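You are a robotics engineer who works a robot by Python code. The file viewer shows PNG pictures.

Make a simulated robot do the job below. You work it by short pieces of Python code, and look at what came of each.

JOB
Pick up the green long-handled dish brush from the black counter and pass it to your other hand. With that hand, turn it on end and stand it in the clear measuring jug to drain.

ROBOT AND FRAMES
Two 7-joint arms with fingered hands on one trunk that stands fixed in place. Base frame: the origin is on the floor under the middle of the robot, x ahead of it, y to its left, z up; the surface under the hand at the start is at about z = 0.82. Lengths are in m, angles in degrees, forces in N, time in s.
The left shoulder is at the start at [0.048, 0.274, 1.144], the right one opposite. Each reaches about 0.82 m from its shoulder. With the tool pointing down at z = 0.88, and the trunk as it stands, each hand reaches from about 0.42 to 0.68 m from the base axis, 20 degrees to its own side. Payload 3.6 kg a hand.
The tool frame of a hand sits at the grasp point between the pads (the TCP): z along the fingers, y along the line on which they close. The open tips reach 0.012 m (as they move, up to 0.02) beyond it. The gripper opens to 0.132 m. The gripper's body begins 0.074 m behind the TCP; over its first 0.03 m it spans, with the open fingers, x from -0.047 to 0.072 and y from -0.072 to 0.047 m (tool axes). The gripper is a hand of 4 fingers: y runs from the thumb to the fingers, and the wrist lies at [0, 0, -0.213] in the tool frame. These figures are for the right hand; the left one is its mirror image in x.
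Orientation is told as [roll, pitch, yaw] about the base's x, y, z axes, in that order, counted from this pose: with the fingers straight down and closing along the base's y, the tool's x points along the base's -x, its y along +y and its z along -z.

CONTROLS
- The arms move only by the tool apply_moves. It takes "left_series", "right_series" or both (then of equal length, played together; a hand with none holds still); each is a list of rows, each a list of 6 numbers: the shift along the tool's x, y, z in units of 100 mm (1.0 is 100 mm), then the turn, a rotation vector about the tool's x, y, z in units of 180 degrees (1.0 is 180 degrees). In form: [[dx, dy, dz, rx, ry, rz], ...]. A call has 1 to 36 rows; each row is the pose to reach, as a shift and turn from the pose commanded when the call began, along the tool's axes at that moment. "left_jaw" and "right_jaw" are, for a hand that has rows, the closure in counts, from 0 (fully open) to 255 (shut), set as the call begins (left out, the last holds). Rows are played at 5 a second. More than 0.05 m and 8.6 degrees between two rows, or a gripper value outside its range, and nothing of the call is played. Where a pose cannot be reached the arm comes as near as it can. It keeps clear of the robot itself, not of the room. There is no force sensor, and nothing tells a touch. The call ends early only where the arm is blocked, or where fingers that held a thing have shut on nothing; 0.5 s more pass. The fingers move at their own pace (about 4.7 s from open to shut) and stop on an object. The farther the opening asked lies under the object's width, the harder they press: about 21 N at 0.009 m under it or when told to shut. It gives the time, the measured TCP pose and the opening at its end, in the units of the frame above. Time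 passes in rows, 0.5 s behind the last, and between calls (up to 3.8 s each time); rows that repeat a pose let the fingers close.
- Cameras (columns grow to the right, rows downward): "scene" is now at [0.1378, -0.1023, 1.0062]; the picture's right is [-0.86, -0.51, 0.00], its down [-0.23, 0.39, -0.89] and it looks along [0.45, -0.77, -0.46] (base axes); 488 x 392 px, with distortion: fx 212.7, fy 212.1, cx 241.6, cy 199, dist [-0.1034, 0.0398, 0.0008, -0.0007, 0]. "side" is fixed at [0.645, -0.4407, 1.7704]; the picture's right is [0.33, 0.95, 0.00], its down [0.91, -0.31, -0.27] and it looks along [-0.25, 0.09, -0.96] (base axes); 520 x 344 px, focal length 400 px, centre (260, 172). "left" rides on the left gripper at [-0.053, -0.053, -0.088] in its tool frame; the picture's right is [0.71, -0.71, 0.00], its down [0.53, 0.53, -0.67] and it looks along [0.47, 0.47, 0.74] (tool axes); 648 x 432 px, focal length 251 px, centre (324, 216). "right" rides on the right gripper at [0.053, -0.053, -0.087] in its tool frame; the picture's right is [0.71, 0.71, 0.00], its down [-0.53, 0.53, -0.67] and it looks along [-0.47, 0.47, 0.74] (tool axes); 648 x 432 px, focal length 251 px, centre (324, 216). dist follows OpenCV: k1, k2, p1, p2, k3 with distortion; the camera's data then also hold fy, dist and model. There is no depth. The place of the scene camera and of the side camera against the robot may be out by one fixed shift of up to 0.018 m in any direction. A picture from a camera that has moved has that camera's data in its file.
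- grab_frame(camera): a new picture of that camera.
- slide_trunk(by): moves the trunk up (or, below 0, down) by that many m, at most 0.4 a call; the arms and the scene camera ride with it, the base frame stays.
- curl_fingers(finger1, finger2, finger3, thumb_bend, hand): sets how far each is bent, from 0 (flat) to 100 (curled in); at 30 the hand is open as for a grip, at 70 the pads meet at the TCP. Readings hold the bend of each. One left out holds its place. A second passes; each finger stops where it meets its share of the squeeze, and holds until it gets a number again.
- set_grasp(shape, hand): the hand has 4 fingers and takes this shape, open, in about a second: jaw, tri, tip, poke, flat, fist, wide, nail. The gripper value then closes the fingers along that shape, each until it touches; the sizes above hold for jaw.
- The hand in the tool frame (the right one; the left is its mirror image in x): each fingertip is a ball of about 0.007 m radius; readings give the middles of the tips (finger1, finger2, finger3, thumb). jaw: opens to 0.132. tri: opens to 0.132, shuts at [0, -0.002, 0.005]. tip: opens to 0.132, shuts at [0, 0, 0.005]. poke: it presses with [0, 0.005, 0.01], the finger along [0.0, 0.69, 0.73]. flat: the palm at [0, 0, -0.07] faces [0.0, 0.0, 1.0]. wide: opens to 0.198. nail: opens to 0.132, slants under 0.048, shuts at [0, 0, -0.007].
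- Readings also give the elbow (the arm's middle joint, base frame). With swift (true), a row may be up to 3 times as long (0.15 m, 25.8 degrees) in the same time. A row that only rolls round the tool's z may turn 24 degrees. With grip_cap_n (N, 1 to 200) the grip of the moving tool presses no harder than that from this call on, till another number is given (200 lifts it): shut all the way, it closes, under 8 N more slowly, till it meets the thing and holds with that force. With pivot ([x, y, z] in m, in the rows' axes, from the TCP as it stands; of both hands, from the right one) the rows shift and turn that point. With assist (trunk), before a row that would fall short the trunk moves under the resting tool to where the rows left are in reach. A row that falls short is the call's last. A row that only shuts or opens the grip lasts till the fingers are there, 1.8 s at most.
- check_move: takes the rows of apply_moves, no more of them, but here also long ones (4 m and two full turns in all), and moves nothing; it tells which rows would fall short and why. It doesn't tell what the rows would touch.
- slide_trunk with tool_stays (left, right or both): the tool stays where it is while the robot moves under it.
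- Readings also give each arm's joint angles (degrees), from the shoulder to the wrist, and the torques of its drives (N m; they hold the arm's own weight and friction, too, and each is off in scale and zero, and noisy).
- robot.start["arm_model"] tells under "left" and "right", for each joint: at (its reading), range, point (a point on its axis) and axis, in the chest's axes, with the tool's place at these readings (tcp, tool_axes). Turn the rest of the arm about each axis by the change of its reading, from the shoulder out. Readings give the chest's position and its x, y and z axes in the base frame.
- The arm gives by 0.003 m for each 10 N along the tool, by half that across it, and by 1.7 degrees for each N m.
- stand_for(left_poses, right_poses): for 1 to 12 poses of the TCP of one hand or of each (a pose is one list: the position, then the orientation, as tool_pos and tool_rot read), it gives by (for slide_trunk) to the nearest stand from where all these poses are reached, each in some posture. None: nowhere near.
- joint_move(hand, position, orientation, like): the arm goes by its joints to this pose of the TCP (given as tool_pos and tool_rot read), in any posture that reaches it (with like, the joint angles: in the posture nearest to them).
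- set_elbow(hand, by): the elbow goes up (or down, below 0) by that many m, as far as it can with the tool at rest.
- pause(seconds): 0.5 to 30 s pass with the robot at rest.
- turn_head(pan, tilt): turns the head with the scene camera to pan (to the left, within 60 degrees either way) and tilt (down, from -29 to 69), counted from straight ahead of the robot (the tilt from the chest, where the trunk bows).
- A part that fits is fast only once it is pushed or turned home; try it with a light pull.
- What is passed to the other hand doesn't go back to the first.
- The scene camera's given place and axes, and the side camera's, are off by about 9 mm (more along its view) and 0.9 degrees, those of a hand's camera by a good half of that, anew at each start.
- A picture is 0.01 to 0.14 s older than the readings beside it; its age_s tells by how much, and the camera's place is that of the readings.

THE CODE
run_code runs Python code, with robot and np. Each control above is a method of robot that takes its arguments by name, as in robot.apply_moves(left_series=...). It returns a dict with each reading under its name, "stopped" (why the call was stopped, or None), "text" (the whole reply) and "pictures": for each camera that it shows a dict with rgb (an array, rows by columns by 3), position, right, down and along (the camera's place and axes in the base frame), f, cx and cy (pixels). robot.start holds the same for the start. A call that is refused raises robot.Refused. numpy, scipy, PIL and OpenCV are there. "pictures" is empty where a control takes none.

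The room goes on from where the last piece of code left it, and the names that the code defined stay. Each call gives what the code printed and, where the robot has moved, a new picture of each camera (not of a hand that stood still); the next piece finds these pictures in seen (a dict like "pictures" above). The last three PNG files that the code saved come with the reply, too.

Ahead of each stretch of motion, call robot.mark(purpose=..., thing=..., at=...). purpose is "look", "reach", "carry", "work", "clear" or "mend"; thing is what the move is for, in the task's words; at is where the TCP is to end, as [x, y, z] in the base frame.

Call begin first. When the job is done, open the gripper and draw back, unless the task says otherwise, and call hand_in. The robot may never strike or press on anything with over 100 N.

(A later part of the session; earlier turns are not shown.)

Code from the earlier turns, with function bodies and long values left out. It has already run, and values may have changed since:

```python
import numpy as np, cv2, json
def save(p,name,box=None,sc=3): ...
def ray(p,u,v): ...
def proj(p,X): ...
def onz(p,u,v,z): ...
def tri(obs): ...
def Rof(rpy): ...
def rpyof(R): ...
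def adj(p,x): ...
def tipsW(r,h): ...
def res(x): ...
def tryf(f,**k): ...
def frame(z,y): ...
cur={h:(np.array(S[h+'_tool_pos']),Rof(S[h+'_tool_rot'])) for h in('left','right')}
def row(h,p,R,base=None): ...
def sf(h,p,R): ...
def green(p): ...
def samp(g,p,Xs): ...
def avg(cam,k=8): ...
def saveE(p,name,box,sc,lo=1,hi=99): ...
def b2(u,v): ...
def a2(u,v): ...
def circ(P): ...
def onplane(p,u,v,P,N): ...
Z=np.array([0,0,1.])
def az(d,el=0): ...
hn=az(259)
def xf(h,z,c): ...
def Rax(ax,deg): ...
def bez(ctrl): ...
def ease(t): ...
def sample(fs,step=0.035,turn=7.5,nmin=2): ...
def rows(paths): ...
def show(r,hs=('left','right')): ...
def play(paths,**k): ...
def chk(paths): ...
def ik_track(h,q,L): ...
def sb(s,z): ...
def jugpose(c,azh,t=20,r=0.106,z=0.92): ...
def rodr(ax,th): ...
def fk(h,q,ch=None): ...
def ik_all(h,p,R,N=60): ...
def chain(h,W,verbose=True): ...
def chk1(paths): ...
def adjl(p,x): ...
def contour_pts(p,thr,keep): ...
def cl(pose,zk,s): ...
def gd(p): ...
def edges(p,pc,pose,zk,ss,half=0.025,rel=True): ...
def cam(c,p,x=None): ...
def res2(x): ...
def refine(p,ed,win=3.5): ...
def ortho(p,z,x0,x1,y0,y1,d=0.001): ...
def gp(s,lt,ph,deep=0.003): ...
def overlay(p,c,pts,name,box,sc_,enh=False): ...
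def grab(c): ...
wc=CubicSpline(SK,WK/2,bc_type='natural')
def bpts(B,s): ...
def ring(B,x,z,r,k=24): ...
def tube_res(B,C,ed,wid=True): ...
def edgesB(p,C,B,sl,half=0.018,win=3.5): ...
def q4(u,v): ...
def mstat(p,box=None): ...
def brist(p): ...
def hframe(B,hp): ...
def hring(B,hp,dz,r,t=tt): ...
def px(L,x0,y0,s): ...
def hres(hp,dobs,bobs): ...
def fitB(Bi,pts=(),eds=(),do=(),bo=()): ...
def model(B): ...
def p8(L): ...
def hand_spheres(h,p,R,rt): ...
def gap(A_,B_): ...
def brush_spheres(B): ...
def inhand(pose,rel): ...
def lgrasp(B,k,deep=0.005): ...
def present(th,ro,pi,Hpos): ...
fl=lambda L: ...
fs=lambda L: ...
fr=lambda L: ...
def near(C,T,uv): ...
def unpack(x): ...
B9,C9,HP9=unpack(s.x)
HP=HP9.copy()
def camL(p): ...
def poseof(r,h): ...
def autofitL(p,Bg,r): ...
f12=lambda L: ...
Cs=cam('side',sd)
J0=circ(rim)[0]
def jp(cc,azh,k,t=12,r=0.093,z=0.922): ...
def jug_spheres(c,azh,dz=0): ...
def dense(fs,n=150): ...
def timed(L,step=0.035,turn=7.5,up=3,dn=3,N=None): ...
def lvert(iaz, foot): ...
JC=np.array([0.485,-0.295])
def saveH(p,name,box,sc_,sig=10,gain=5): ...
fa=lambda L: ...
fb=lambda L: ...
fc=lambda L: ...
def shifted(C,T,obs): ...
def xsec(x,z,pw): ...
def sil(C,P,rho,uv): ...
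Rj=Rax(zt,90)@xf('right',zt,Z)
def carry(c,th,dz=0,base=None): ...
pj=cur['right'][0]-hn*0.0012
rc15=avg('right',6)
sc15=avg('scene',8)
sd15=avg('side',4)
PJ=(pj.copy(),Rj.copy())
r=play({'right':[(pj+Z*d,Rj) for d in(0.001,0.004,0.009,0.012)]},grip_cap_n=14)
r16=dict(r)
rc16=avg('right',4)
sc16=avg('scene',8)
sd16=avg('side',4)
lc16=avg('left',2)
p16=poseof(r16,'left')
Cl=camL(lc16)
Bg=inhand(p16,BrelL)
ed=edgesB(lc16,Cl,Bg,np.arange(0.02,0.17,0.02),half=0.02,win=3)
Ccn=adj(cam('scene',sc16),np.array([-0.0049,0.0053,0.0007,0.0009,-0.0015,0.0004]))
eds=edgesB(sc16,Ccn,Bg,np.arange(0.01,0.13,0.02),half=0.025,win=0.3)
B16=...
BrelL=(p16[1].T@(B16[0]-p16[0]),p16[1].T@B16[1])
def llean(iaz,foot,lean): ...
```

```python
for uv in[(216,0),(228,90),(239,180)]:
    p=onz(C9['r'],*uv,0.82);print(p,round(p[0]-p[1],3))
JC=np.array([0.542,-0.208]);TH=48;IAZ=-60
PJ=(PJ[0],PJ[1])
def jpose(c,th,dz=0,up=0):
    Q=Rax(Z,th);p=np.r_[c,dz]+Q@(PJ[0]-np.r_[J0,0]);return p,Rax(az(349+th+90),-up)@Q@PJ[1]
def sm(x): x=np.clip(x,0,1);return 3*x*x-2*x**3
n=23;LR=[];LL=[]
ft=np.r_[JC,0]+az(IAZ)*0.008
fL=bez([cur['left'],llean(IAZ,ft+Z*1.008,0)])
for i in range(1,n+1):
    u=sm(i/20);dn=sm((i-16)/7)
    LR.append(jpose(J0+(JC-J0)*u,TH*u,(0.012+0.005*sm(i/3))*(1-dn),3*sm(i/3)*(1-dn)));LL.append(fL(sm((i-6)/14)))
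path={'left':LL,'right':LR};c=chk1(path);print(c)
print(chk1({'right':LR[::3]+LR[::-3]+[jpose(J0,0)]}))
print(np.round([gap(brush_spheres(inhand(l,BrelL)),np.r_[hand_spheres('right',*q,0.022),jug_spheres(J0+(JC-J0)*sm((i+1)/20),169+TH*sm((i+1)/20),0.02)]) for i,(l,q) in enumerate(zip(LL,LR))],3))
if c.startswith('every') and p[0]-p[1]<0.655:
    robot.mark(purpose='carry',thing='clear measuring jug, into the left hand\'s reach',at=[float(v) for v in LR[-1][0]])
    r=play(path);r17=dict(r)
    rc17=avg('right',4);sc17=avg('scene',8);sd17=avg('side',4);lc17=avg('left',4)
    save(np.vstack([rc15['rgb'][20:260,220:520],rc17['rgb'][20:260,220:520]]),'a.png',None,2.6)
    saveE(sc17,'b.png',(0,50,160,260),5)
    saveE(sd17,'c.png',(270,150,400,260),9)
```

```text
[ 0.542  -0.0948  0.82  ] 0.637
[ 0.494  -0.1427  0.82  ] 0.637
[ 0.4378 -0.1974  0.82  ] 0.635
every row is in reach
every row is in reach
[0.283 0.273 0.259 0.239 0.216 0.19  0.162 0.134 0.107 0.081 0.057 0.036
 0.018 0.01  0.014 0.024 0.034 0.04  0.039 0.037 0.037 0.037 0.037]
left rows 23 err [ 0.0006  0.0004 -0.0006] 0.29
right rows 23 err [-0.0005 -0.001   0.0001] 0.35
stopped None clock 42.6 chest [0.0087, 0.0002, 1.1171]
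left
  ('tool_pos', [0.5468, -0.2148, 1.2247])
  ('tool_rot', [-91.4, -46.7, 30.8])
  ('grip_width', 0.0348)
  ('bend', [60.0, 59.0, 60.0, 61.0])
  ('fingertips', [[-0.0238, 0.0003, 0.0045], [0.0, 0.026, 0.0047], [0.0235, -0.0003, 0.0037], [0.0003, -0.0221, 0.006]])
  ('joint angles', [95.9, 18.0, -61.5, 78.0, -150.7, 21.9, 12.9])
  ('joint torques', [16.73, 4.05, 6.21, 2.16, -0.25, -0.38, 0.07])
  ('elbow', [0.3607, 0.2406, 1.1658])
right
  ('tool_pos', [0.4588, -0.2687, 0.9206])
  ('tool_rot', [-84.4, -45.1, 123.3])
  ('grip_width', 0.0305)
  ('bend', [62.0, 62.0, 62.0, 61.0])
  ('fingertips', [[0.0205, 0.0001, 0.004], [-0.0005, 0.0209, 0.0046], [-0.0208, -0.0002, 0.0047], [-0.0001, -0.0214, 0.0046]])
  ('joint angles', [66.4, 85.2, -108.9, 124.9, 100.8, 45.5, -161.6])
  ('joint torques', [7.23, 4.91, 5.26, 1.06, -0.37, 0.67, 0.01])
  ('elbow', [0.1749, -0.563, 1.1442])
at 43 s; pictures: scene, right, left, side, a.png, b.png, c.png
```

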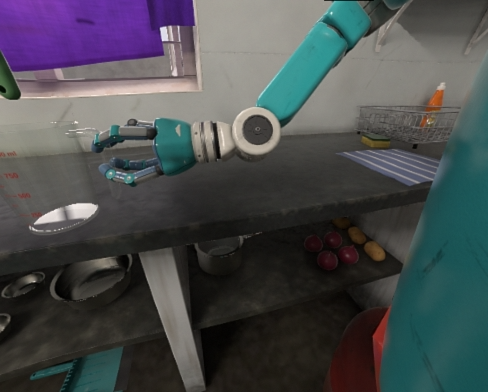

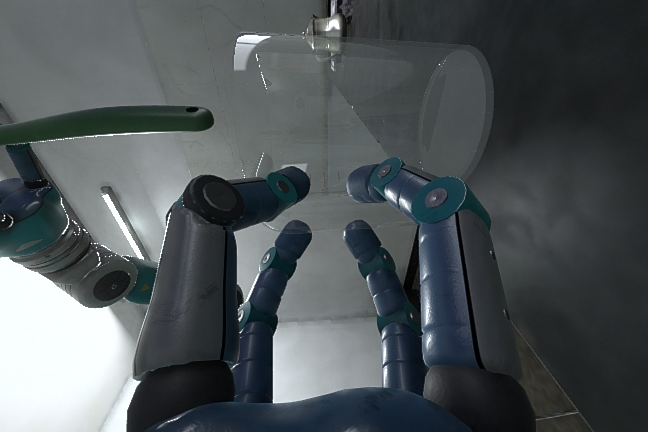

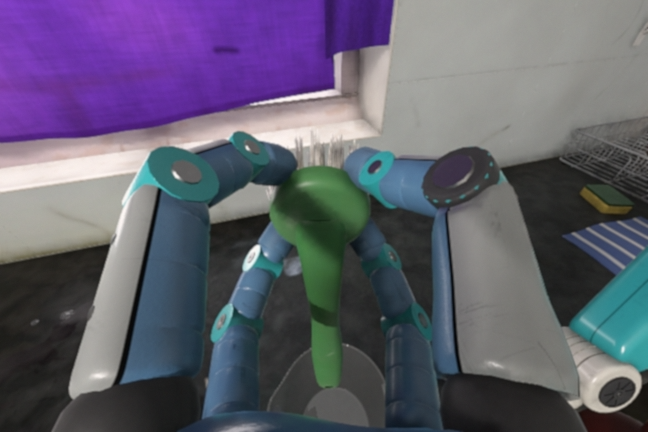

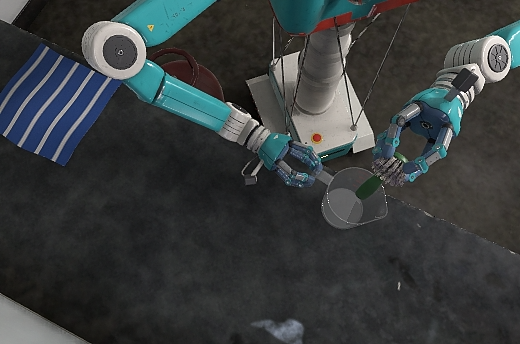

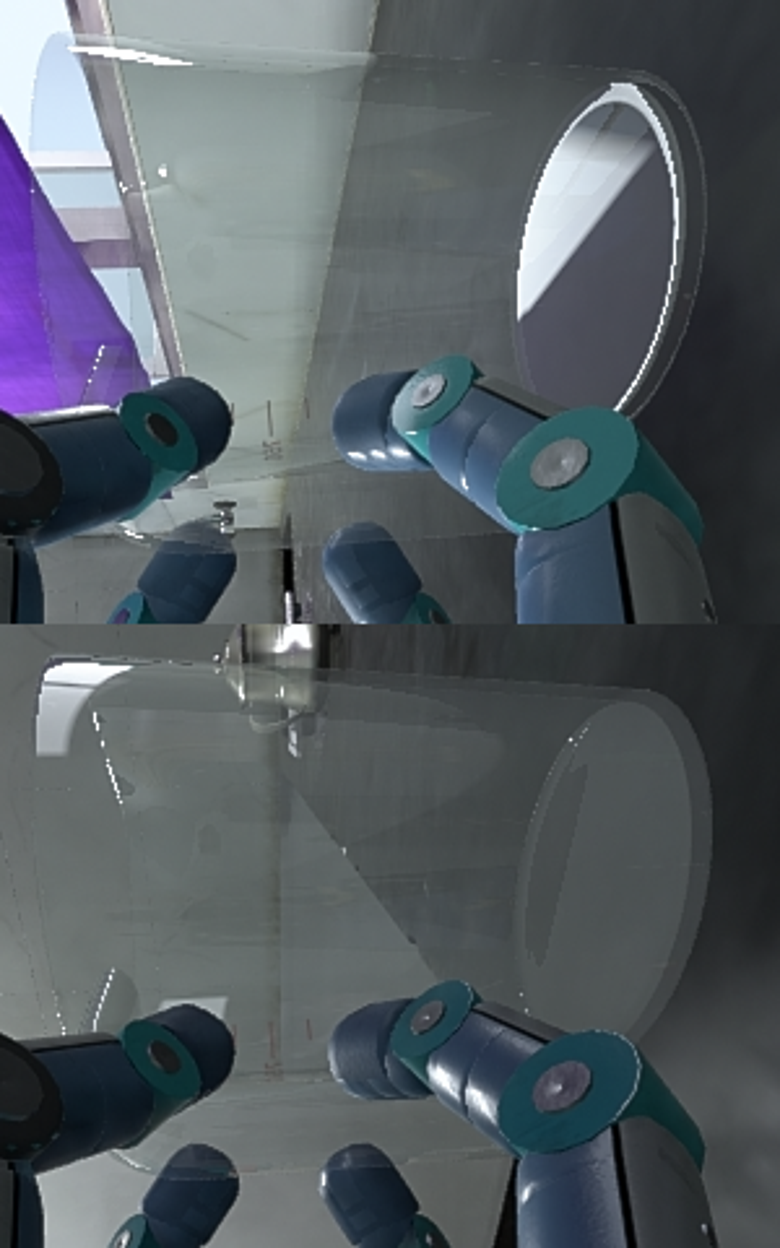

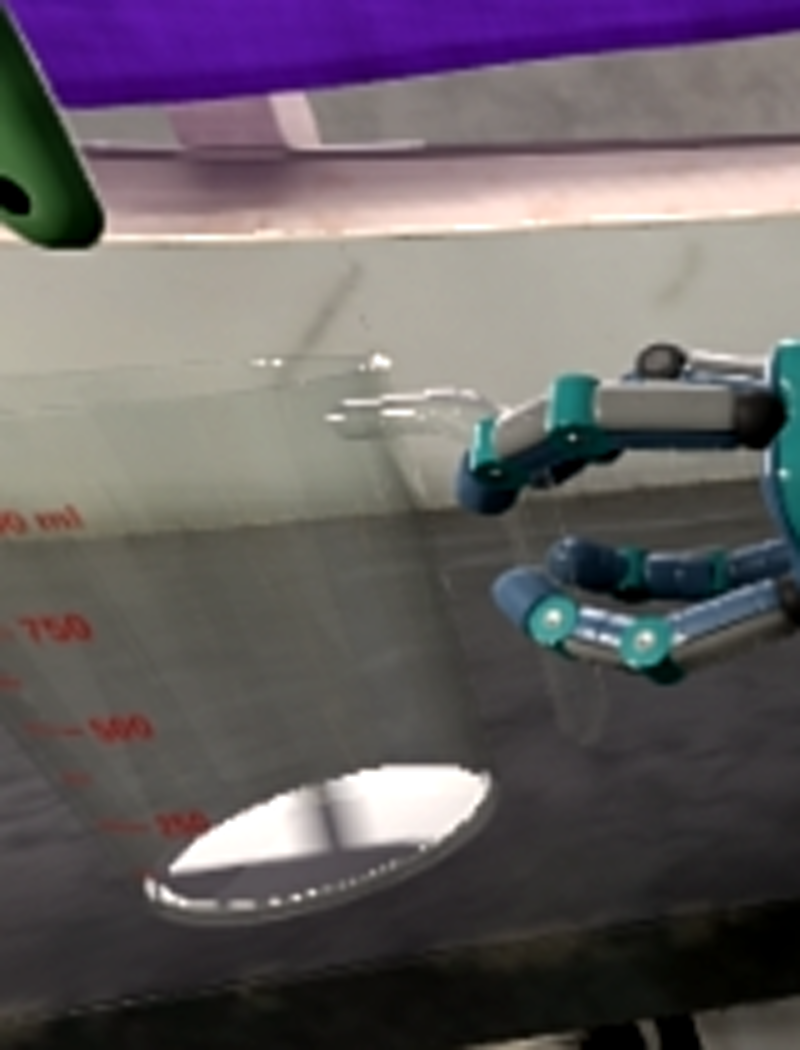

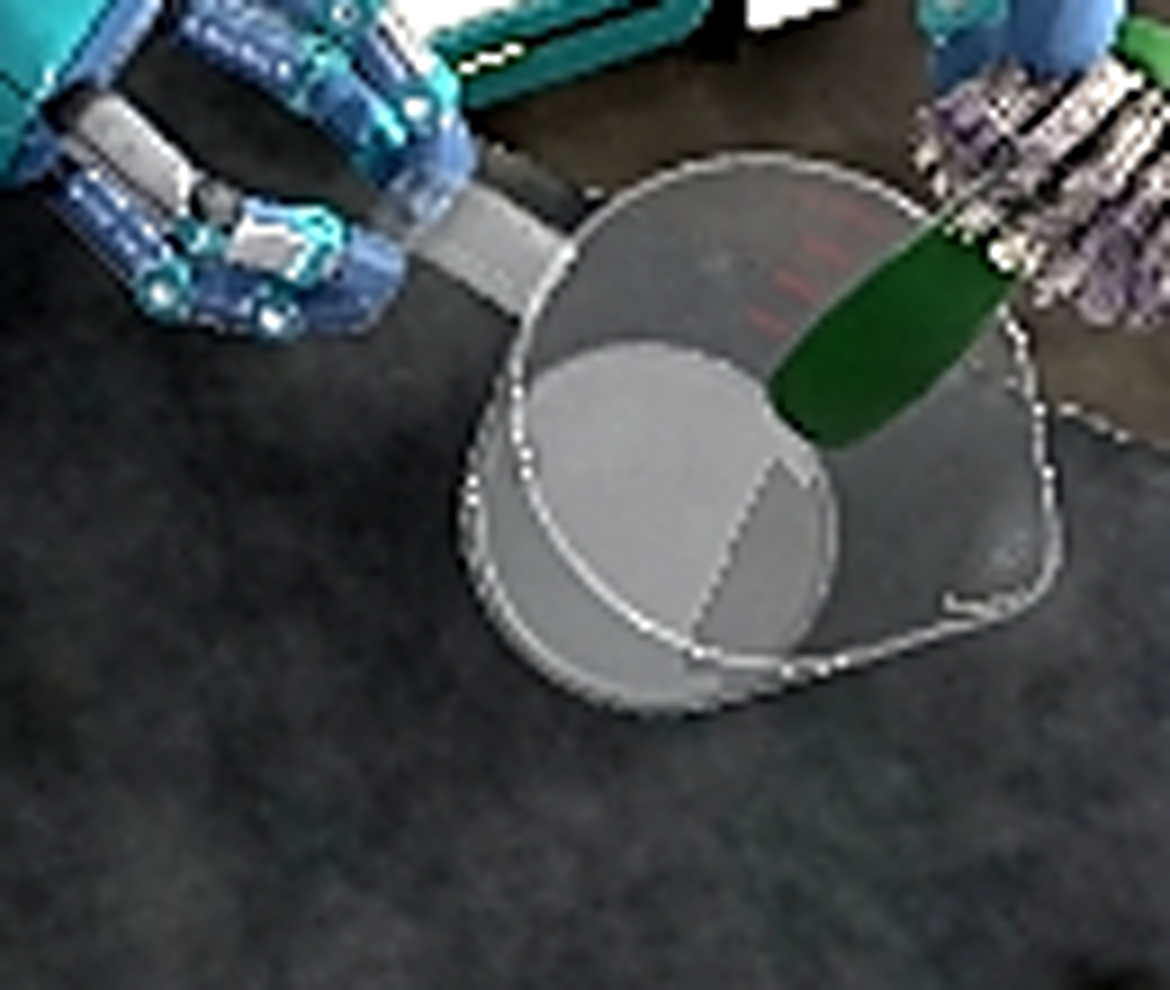

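```python
f17=lambda L:px(L,270,150,9)
rim=[onz(Cs,*q,0.9645) for q in f17([(517,410),(535,305),(610,205),(700,162),(770,155),(880,185),(1015,325),(545,520),(625,618),(700,654),(790,669)])];JN,rr=circ(rim);print(JN,rr)
bot=[onz(Cs,*q,0.823) for q in f17([(540,378),(640,342),(740,372),(815,450),(836,530),(815,620),(650,712),(540,672),(464,520)])];print(circ(bot))
Cr=cam('right',rc17)
tip,e=tri([(Cs,)+f17([(795,420)])[0],(Cr,213.5,120)]);print('tip',tip,e,tri([(Cs,)+f17([(795,420)])[0],(cam('scene',sc17),14,99)]))
p17=poseof(r17,'left');B17=inhand(p17,BrelL);print('model foot',B17[0])
C=lambda c,z,r:np.array([np.r_[c,z]+az(t)*r for t in range(0,360,10)])
overlay(rc17,Cr,[(C(JN,0.9645,0.0593),(255,0,0)),(C(JN,0.82,0.049),(255,0,0)),(C(JN,0.824,0.046),(0,255,255))]+model(B17),'a.png',(0,0,520,240),3,True)
overlay(sc17,cam('scene',sc17),[(C(JN,0.9645,0.0593),(255,0,0)),(C(JN,0.82,0.049),(255,0,0)),(C(JN,0.824,0.046),(0,255,255))]+model(B17),'b.png',(0,50,160,260),5,True)
```

```text
[ 0.5395 -0.2078] 0.0595774983520363
(array([ 0.5399, -0.2099]), np.float64(0.04933410153150553))
tip [ 0.5456 -0.2127  0.9938] [0.0015164787325855015, 0.0015164787325857461] (array([ 0.5474, -0.2158,  0.9987]), [0.0007849123624242465, 0.0007849123624242412])
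model foot [ 0.546  -0.214   1.0074]
at 43 s; pictures: a.png, b.png
```

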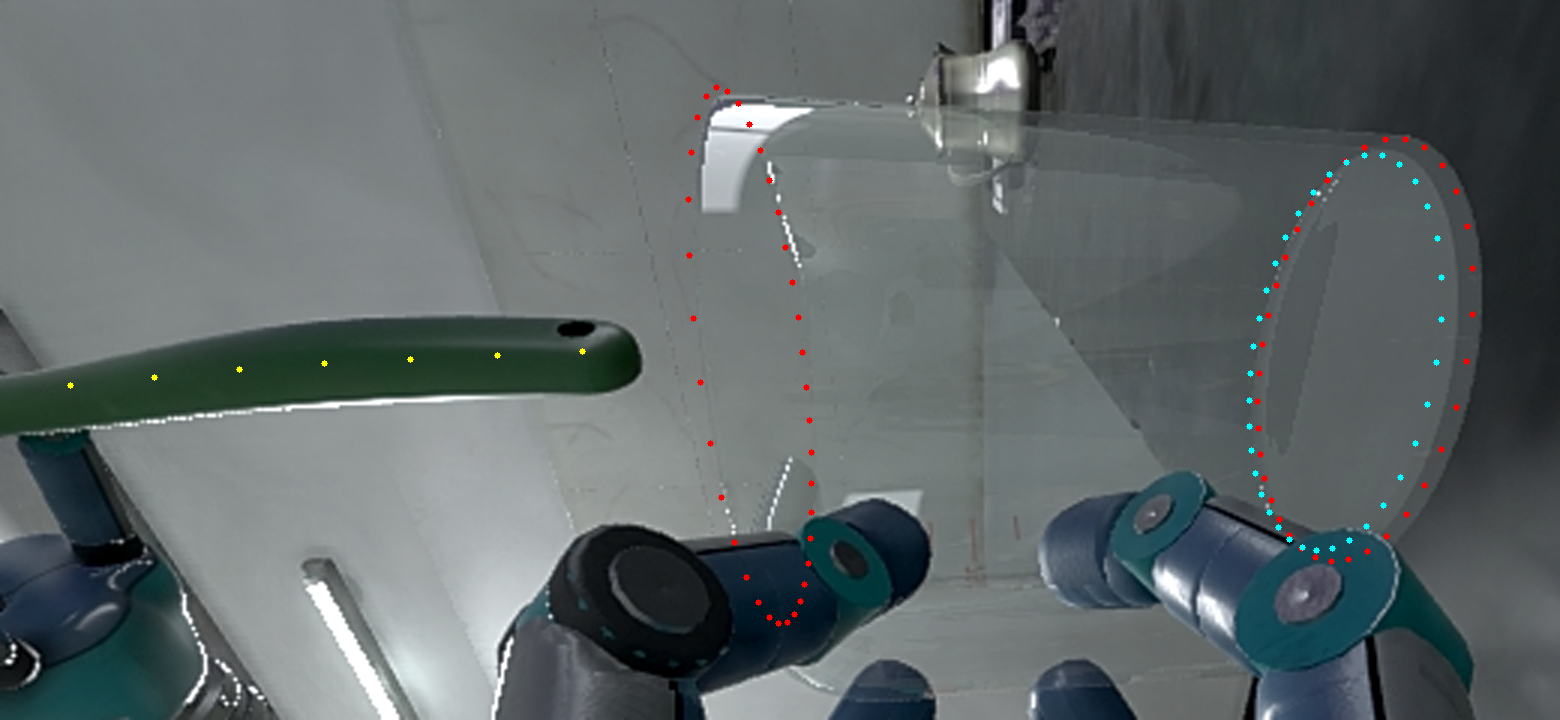

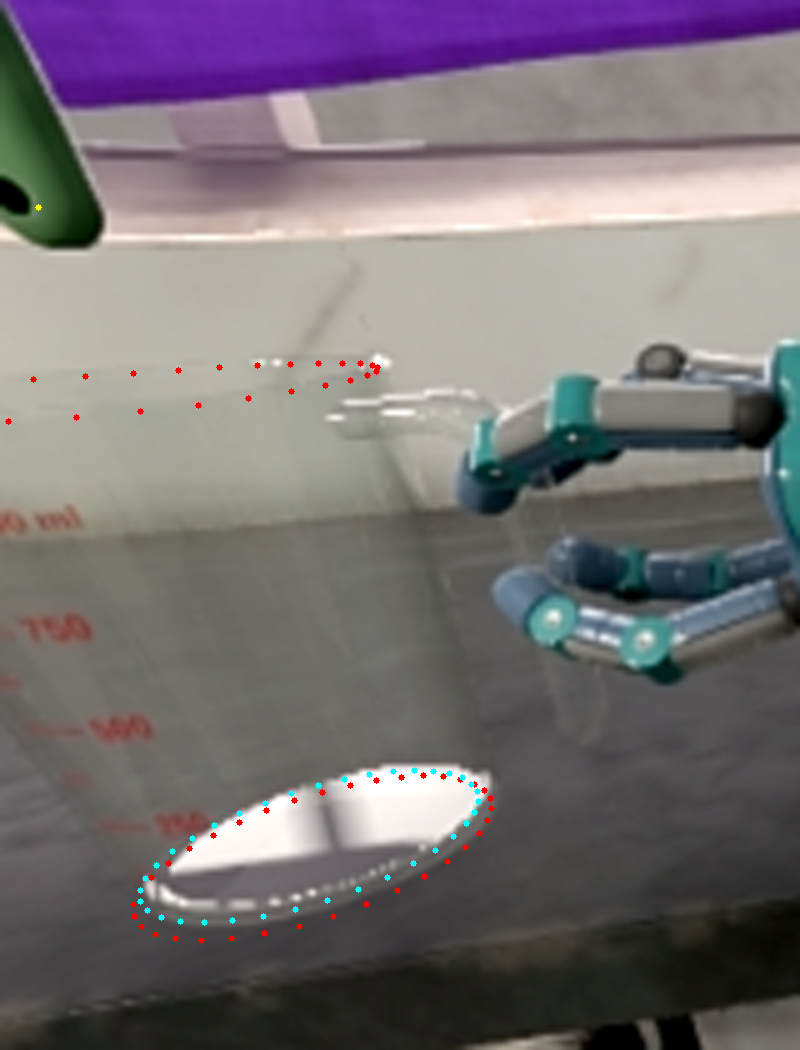

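```python
JN=np.array([0.5398,-0.2085])
ft=np.r_[JN,0.8385]+az(IAZ)*0.016
def rimgap(B):
    s=np.linspace(0.1,0.17,141);P=bpts(B,s);i=np.argmin(abs(P[:,2]-0.9645));return 0.057-np.linalg.norm(P[i,:2]-JN)-0.8*wc(s[i])/np.cos(np.radians(12))
for ln in(15,16,17,18): print(ln,rimgap(inhand(llean(IAZ,ft,ln),BrelL)))
LEAN=16.5
fin=llean(IAZ,ft,LEAN)
f0=inhand(cur['left'],BrelL)[0]
def fI(u):
    p,R=llean(IAZ,f0+(ft-f0)*u,LEAN*u**1.5);return p,R
LL=timed(dense([fI]),step=0.022,turn=4,up=3,dn=6)
c=chk1({'left':LL});print(len(LL),c,gap(hand_spheres('left',*fin,0.045),np.r_[jug_spheres(JN,217),hand_spheres('right',*cur['right'],0.022)]))
if c.startswith('every'):
    robot.mark(purpose='carry',thing='green dish brush, into the measuring jug',at=[float(v) for v in fin[0]])
    r=play({'left':LL});r18=dict(r)
    rc18=avg('right',4);sc18=avg('scene',8);sd18=avg('side',4);lc18=avg('left',4)
    B18=inhand(poseof(r,'left'),BrelL)
    overlay(rc18,cam('right',rc18),[],'a.png',(60,0,520,240),3.4,True)
    saveE(sc18,'b.png',(0,30,160,260),5)
    saveE(lc18,'c.png',(200,100,450,432),3.5)
```

```text
15 0.006018417171223081
16 0.003740291686957344
17 0.001453446066408983
18 -0.0008413507985553436
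14 every row is in reach 0.03667510134249374
left rows 14 err [ 0.0007 -0.0012 -0.0015] 0.19
stopped None clock 46.1 chest [0.0087, 0.0002, 1.117]
left
  ('tool_pos', [0.5795, -0.2773, 1.0453])
  ('tool_rot', [-68.3, -44.6, 14.2])
  ('grip_width', 0.035)
  ('bend', [60.0, 59.0, 60.0, 61.0])
  ('fingertips', [[-0.0233, 0.0005, 0.0039], [0.0, 0.026, 0.0047], [0.0235, -0.0003, 0.0037], [0.0003, -0.0221, 0.006]])
  ('joint angles', [99.8, 1.7, -85.3, 50.4, -126.8, 9.1, 2.1])
  ('joint torques', [17.56, 4.61, 4.81, 0.19, -0.07, -0.53, 0.03])
  ('elbow', [0.338, 0.1518, 1.1449])
at 46 s; pictures: scene, left, side, a.png, b.png, c.png
```

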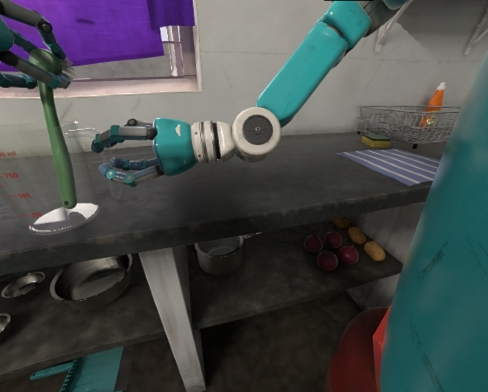

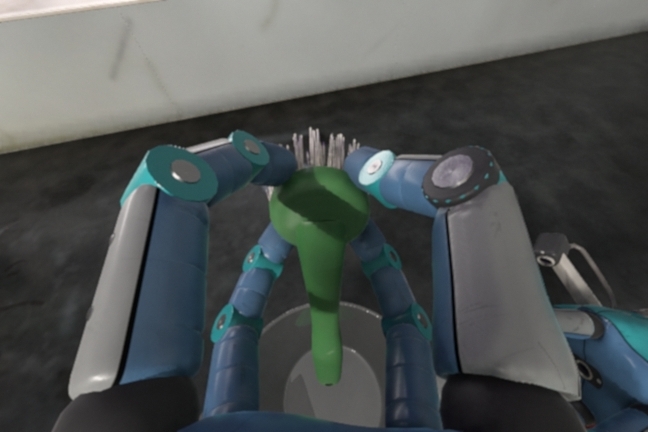

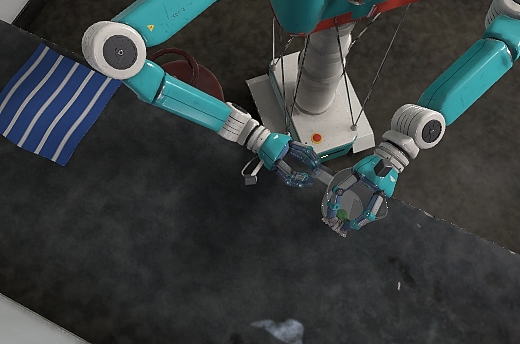

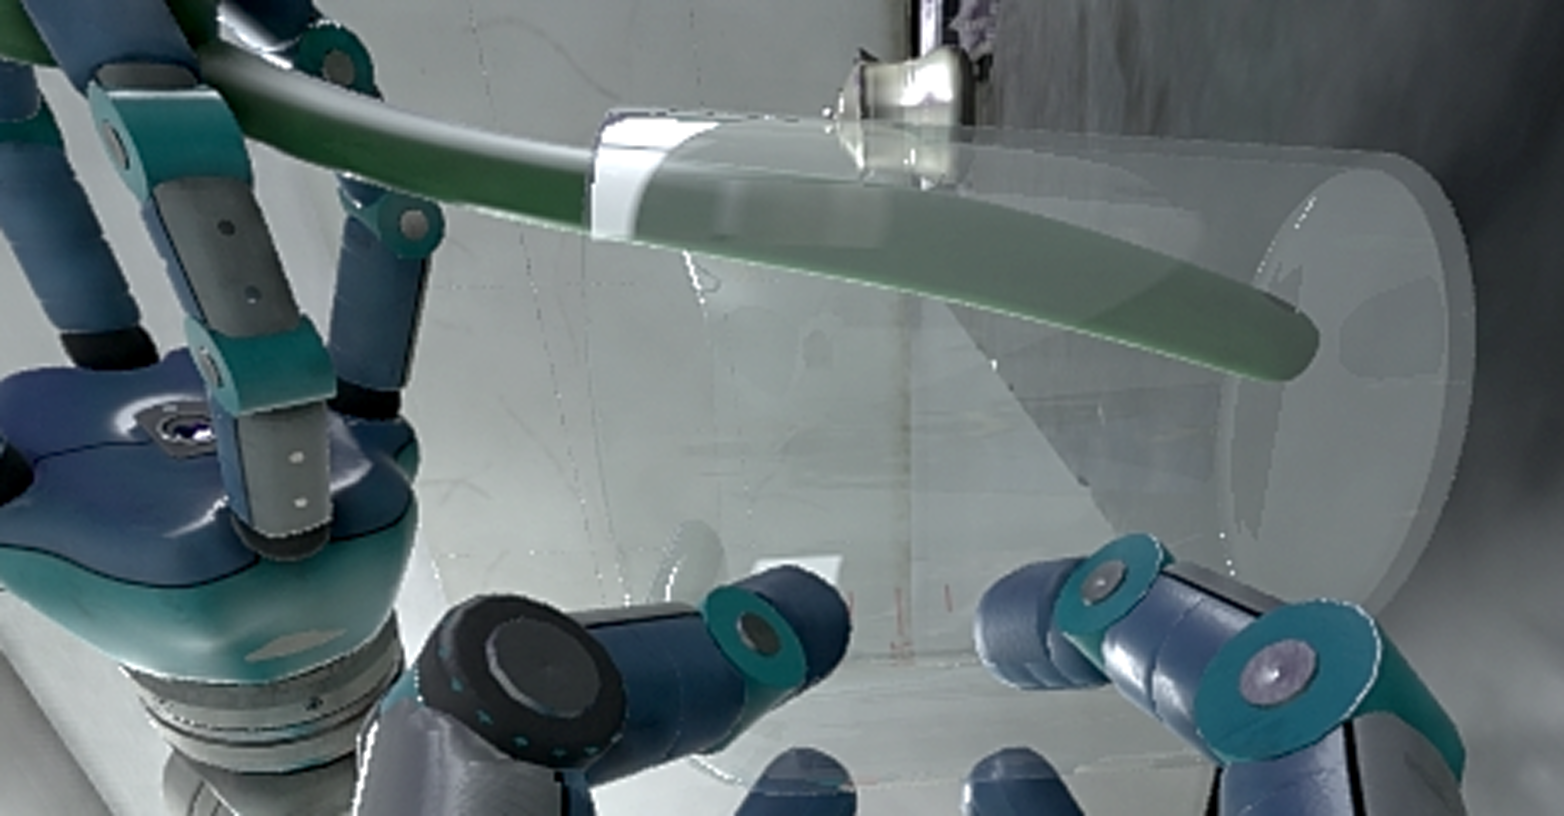

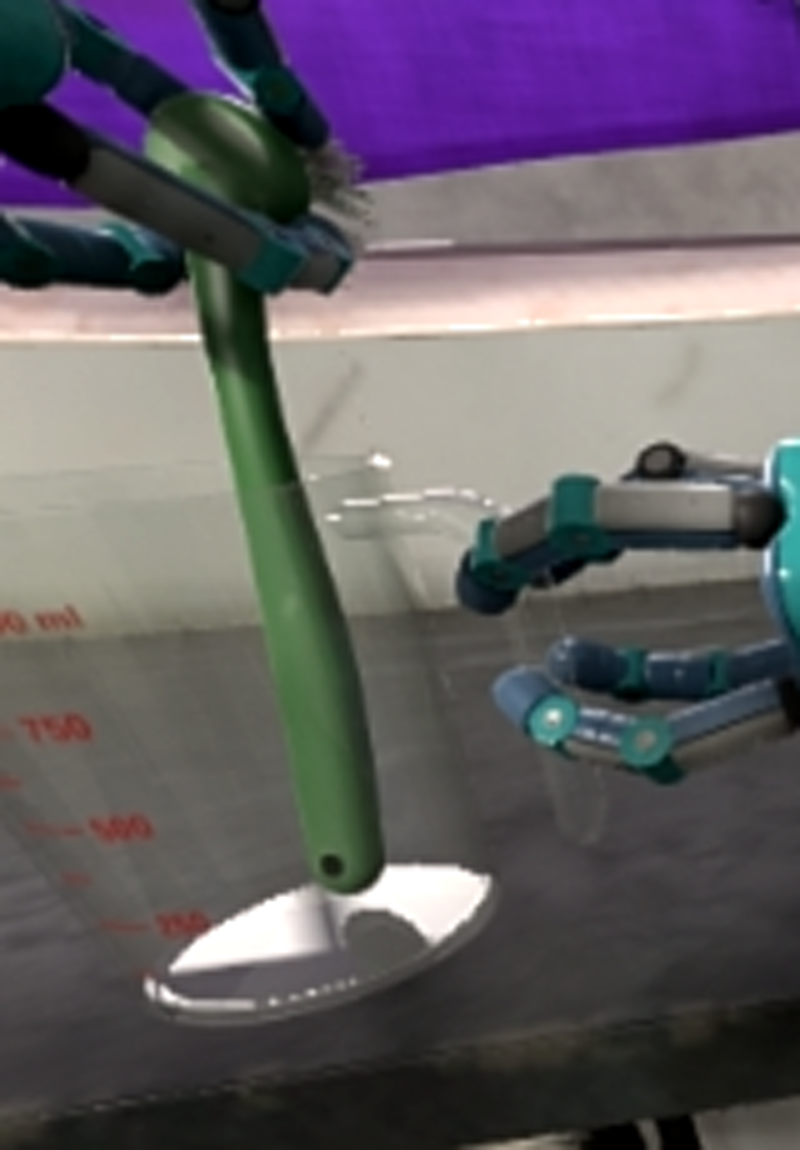

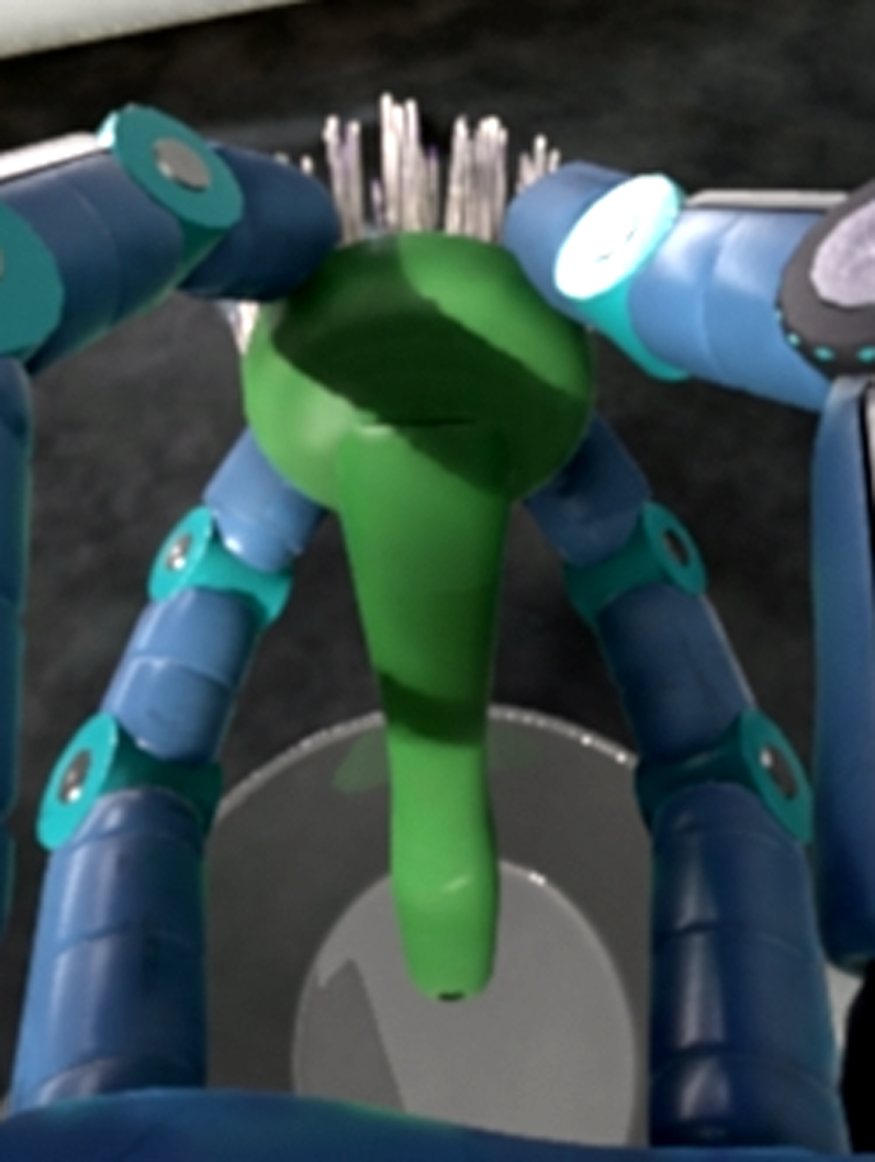

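```python
p,R=cur['left'];p2=p-Z*0.003+az(IAZ)*0.0015
robot.mark(purpose='carry',thing='green dish brush, into the measuring jug',at=[float(v) for v in p2])
r=play({'left':[(p2,R)]})
zl=R[:,2];end=(p2-zl*0.11+np.array([0.02,0.02,0.02]),R)
LL=[(p2,R)]*3+timed(dense([bez([(p2,R),(p2-zl*0.07,R),end])]),step=0.025,up=5,dn=3)
c=chk1({'left':LL});print(c)
if c.startswith('every'):
    robot.mark(purpose='clear',thing='green dish brush',at=[float(v) for v in end[0]])
    r=play({'left':LL},left_jaw=80);r19=dict(r)
    rc19=avg('right',4);sc19=avg('scene',8);sd19=avg('side',4)
    overlay(rc19,cam('right',rc19),[],'a.png',(60,0,520,240),3.4,True)
    saveE(sc19,'b.png',(0,30,160,260),5)
    saveE(sd19,'c.png',(270,150,400,260),9)
```

```text
left rows 1 err [-0.0012  0.0009 -0.0025] 0.13
stopped None clock 46.8 chest [0.0087, 0.0002, 1.117]
left
  ('tool_pos', [0.5784, -0.2765, 1.0413])
  ('tool_rot', [-68.3, -44.7, 14.3])
  ('grip_width', 0.035)
  ('bend', [60.0, 59.0, 60.0, 61.0])
  ('fingertips', [[-0.0233, 0.0005, 0.0039], [0.0, 0.026, 0.0047], [0.0235, -0.0003, 0.0037], [0.0003, -0.0221, 0.006]])
  ('joint angles', [99.4, 1.2, -85.2, 49.8, -127.1, 8.9, 1.9])
  ('joint torques', [16.69, 5.09, 4.42, 0.82, -0.11, -0.47, 0.0])
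  ('elbow', [0.3387, 0.1493, 1.1412])
every row is in reach
left rows 13 err [-0.0006 -0.0003 -0.0001] 0.13
stopped None clock 50.9 chest [0.0098, -0.001, 1.1163]
left
  ('tool_pos', [0.546, -0.1658, 1.0928])
  ('tool_rot', [-68.3, -44.7, 14.3])
  ('grip_width', 0.089)
  ('bend', [43.0, 43.0, 43.0, 44.0])
  ('fingertips', [[-0.0522, -0.0002, 0.0048], [-0.0003, 0.0526, 0.0049], [0.0515, 0.0003, 0.0055], [0.0004, -0.0508, 0.0062]])
  ('joint angles', [92.4, 26.3, -73.3, 87.6, -138.5, 24.4, 6.9])
  ('joint torques', [16.97, 4.1, 5.91, 1.1, -0.17, -0.48, 0.07])
  ('elbow', [0.3622, 0.2906, 1.1492])
at 51 s; pictures: scene, left, side, a.png, b.png, c.png
```

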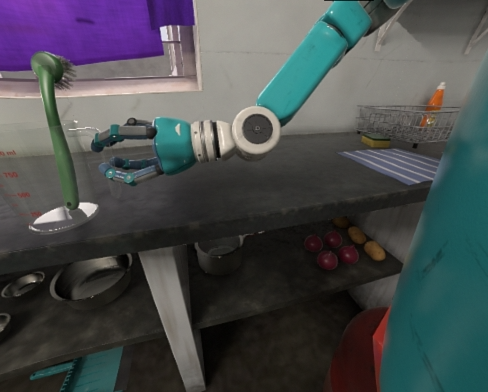

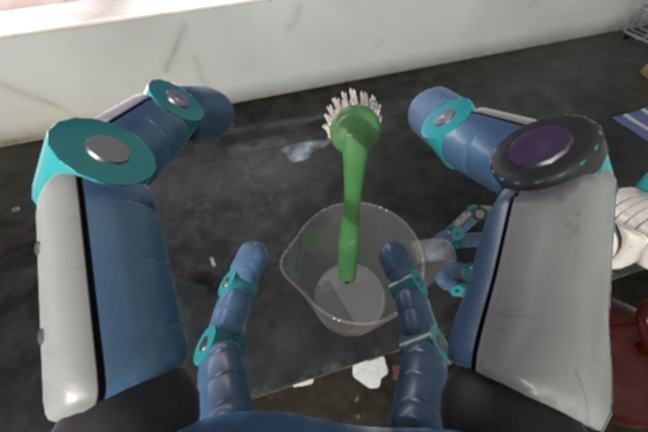

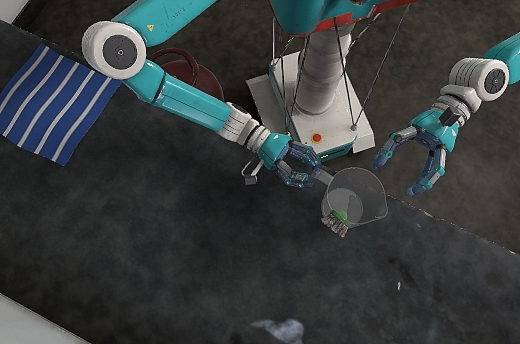

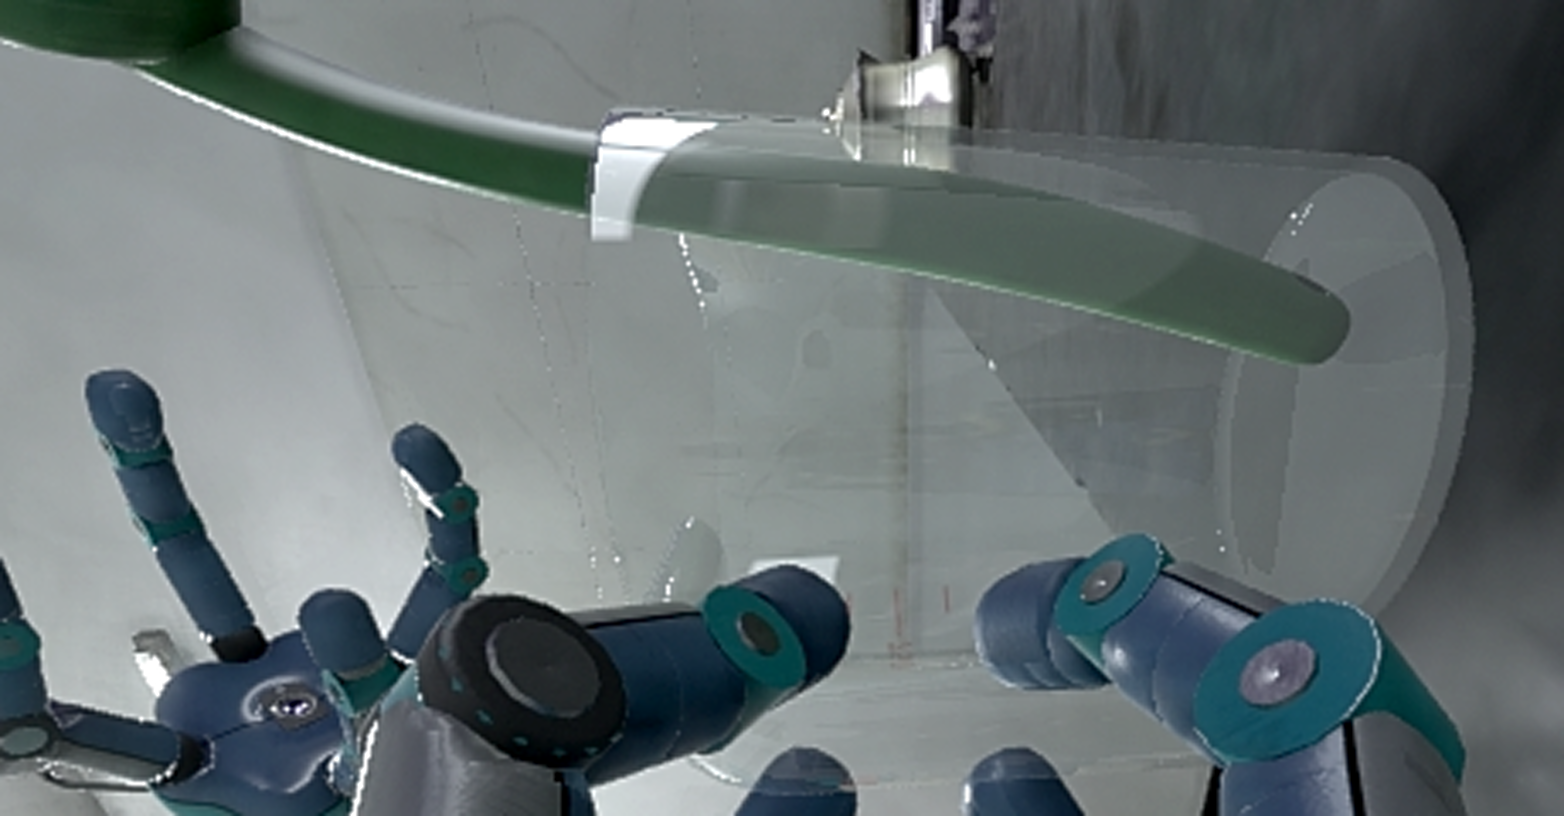

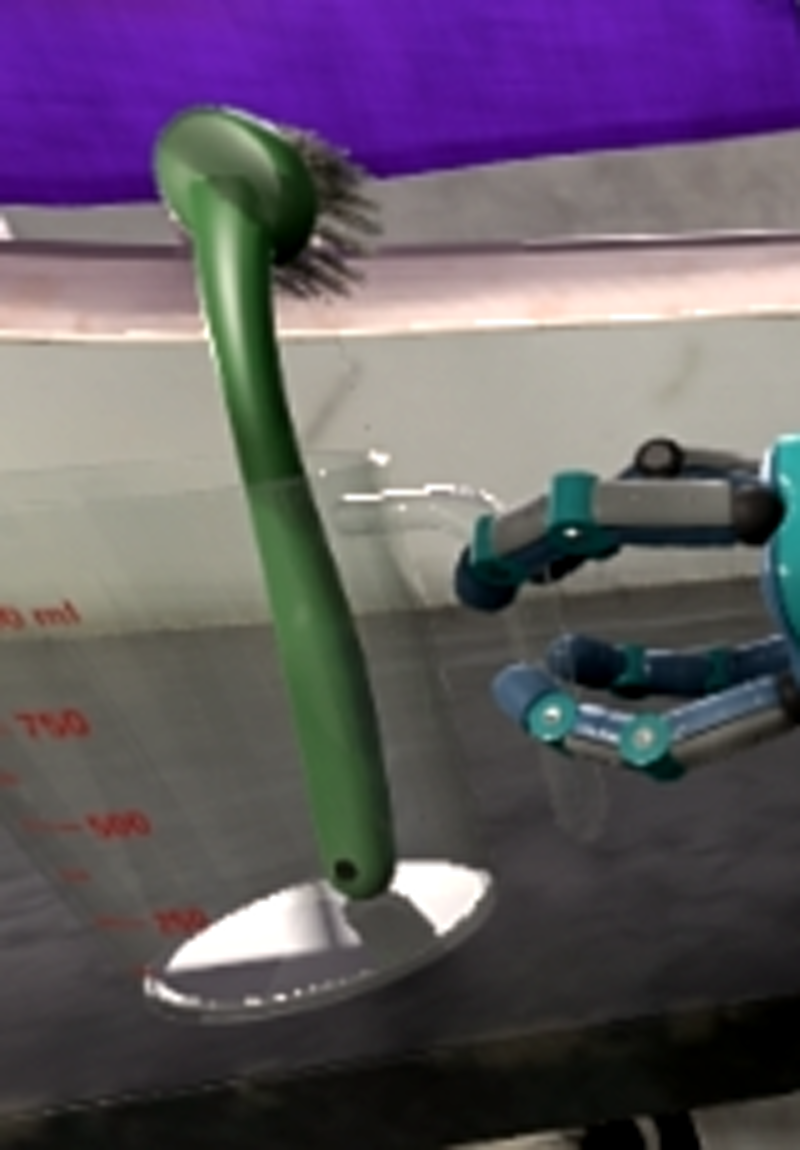

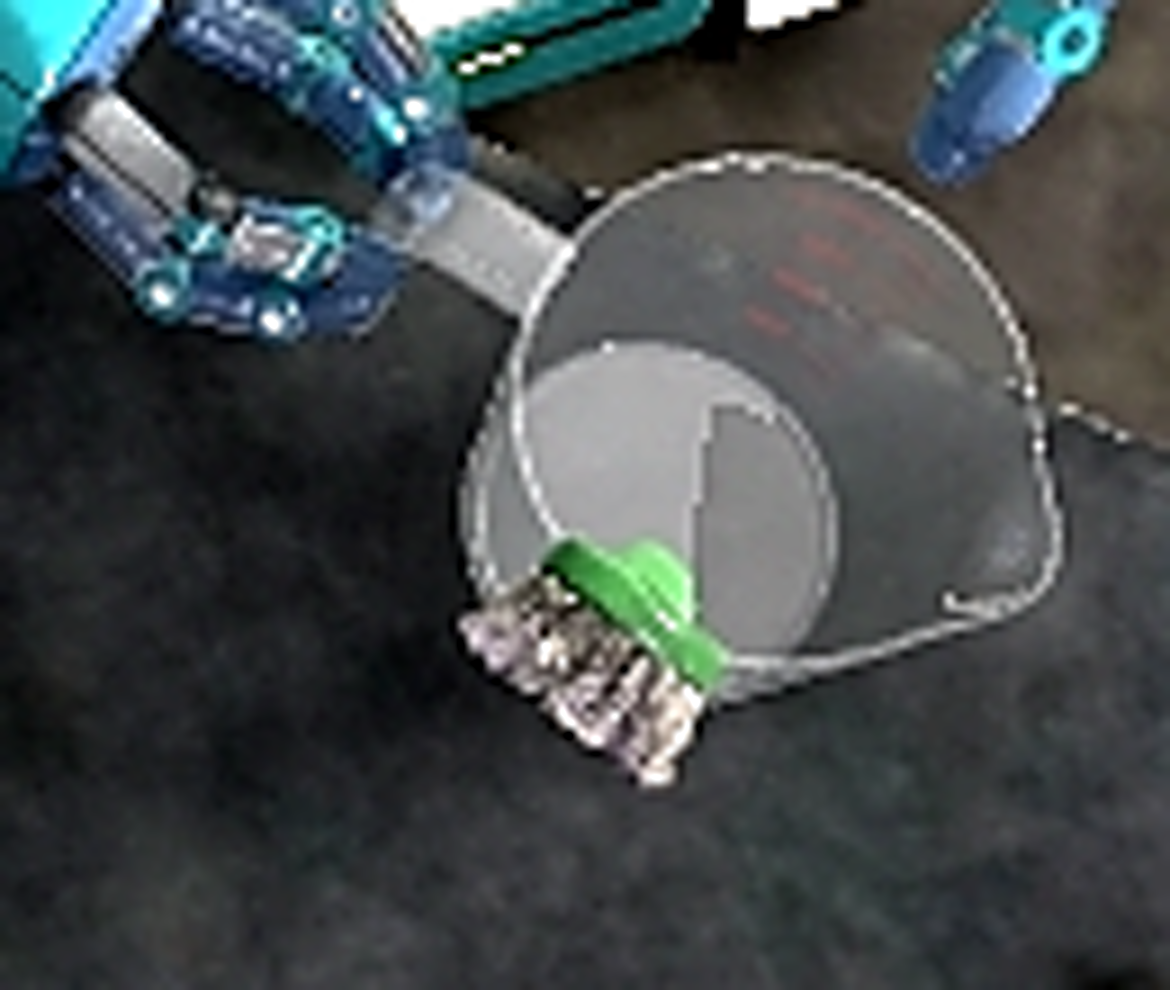

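```python
LR=[jpose(JC,TH,0.012*sm((i-1)/5),4.5*sm(i/4)) for i in range(1,7)]
n=28;LB=[]
for i in range(1,n+1):
    u=sm(i/23);LB.append(jpose(JC+(J0-JC)*u,TH*(1-u),(0.012+0.003*sm(i/4))*(1-sm((i-19)/8)),4.5*(1-sm((i-23)/5))))
c=chk1({'right':LR+LB});print(c)
if c.startswith('every'):
    robot.mark(purpose='carry',thing='clear measuring jug, back to its place',at=[float(v) for v in PJ[0]])
    r=play({'right':LR},grip_cap_n=17)
    rc20=avg('right',4);sc20=avg('scene',8)
    overlay(rc20,cam('right',rc20),[],'a.png',(60,0,520,240),3.4,True)
    saveE(sc20,'b.png',(0,30,160,260),5)
```

```text
every row is in reach
right rows 6 err [-0.0009 -0.0004 -0.0009] 0.33
stopped None clock 52.7 chest [0.0099, -0.0009, 1.1163]
right
  ('tool_pos', [0.4584, -0.2681, 0.9316])
  ('tool_rot', [-90.9, -44.7, 127.7])
  ('grip_width', 0.0306)
  ('bend', [62.0, 62.0, 62.0, 61.0])
  ('fingertips', [[0.0205, 0.0001, 0.004], [-0.0002, 0.0219, 0.0036], [-0.0208, -0.0002, 0.0047], [-0.0001, -0.0214, 0.0046]])
  ('joint angles', [65.0, 84.8, -107.9, 124.5, 97.9, 49.7, -160.5])
  ('joint torques', [8.34, 5.13, 6.51, 1.42, -0.6, 1.18, -0.01])
  ('elbow', [0.1752, -0.5664, 1.1352])
at 53 s; pictures: scene, right, side, a.png, b.png
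```

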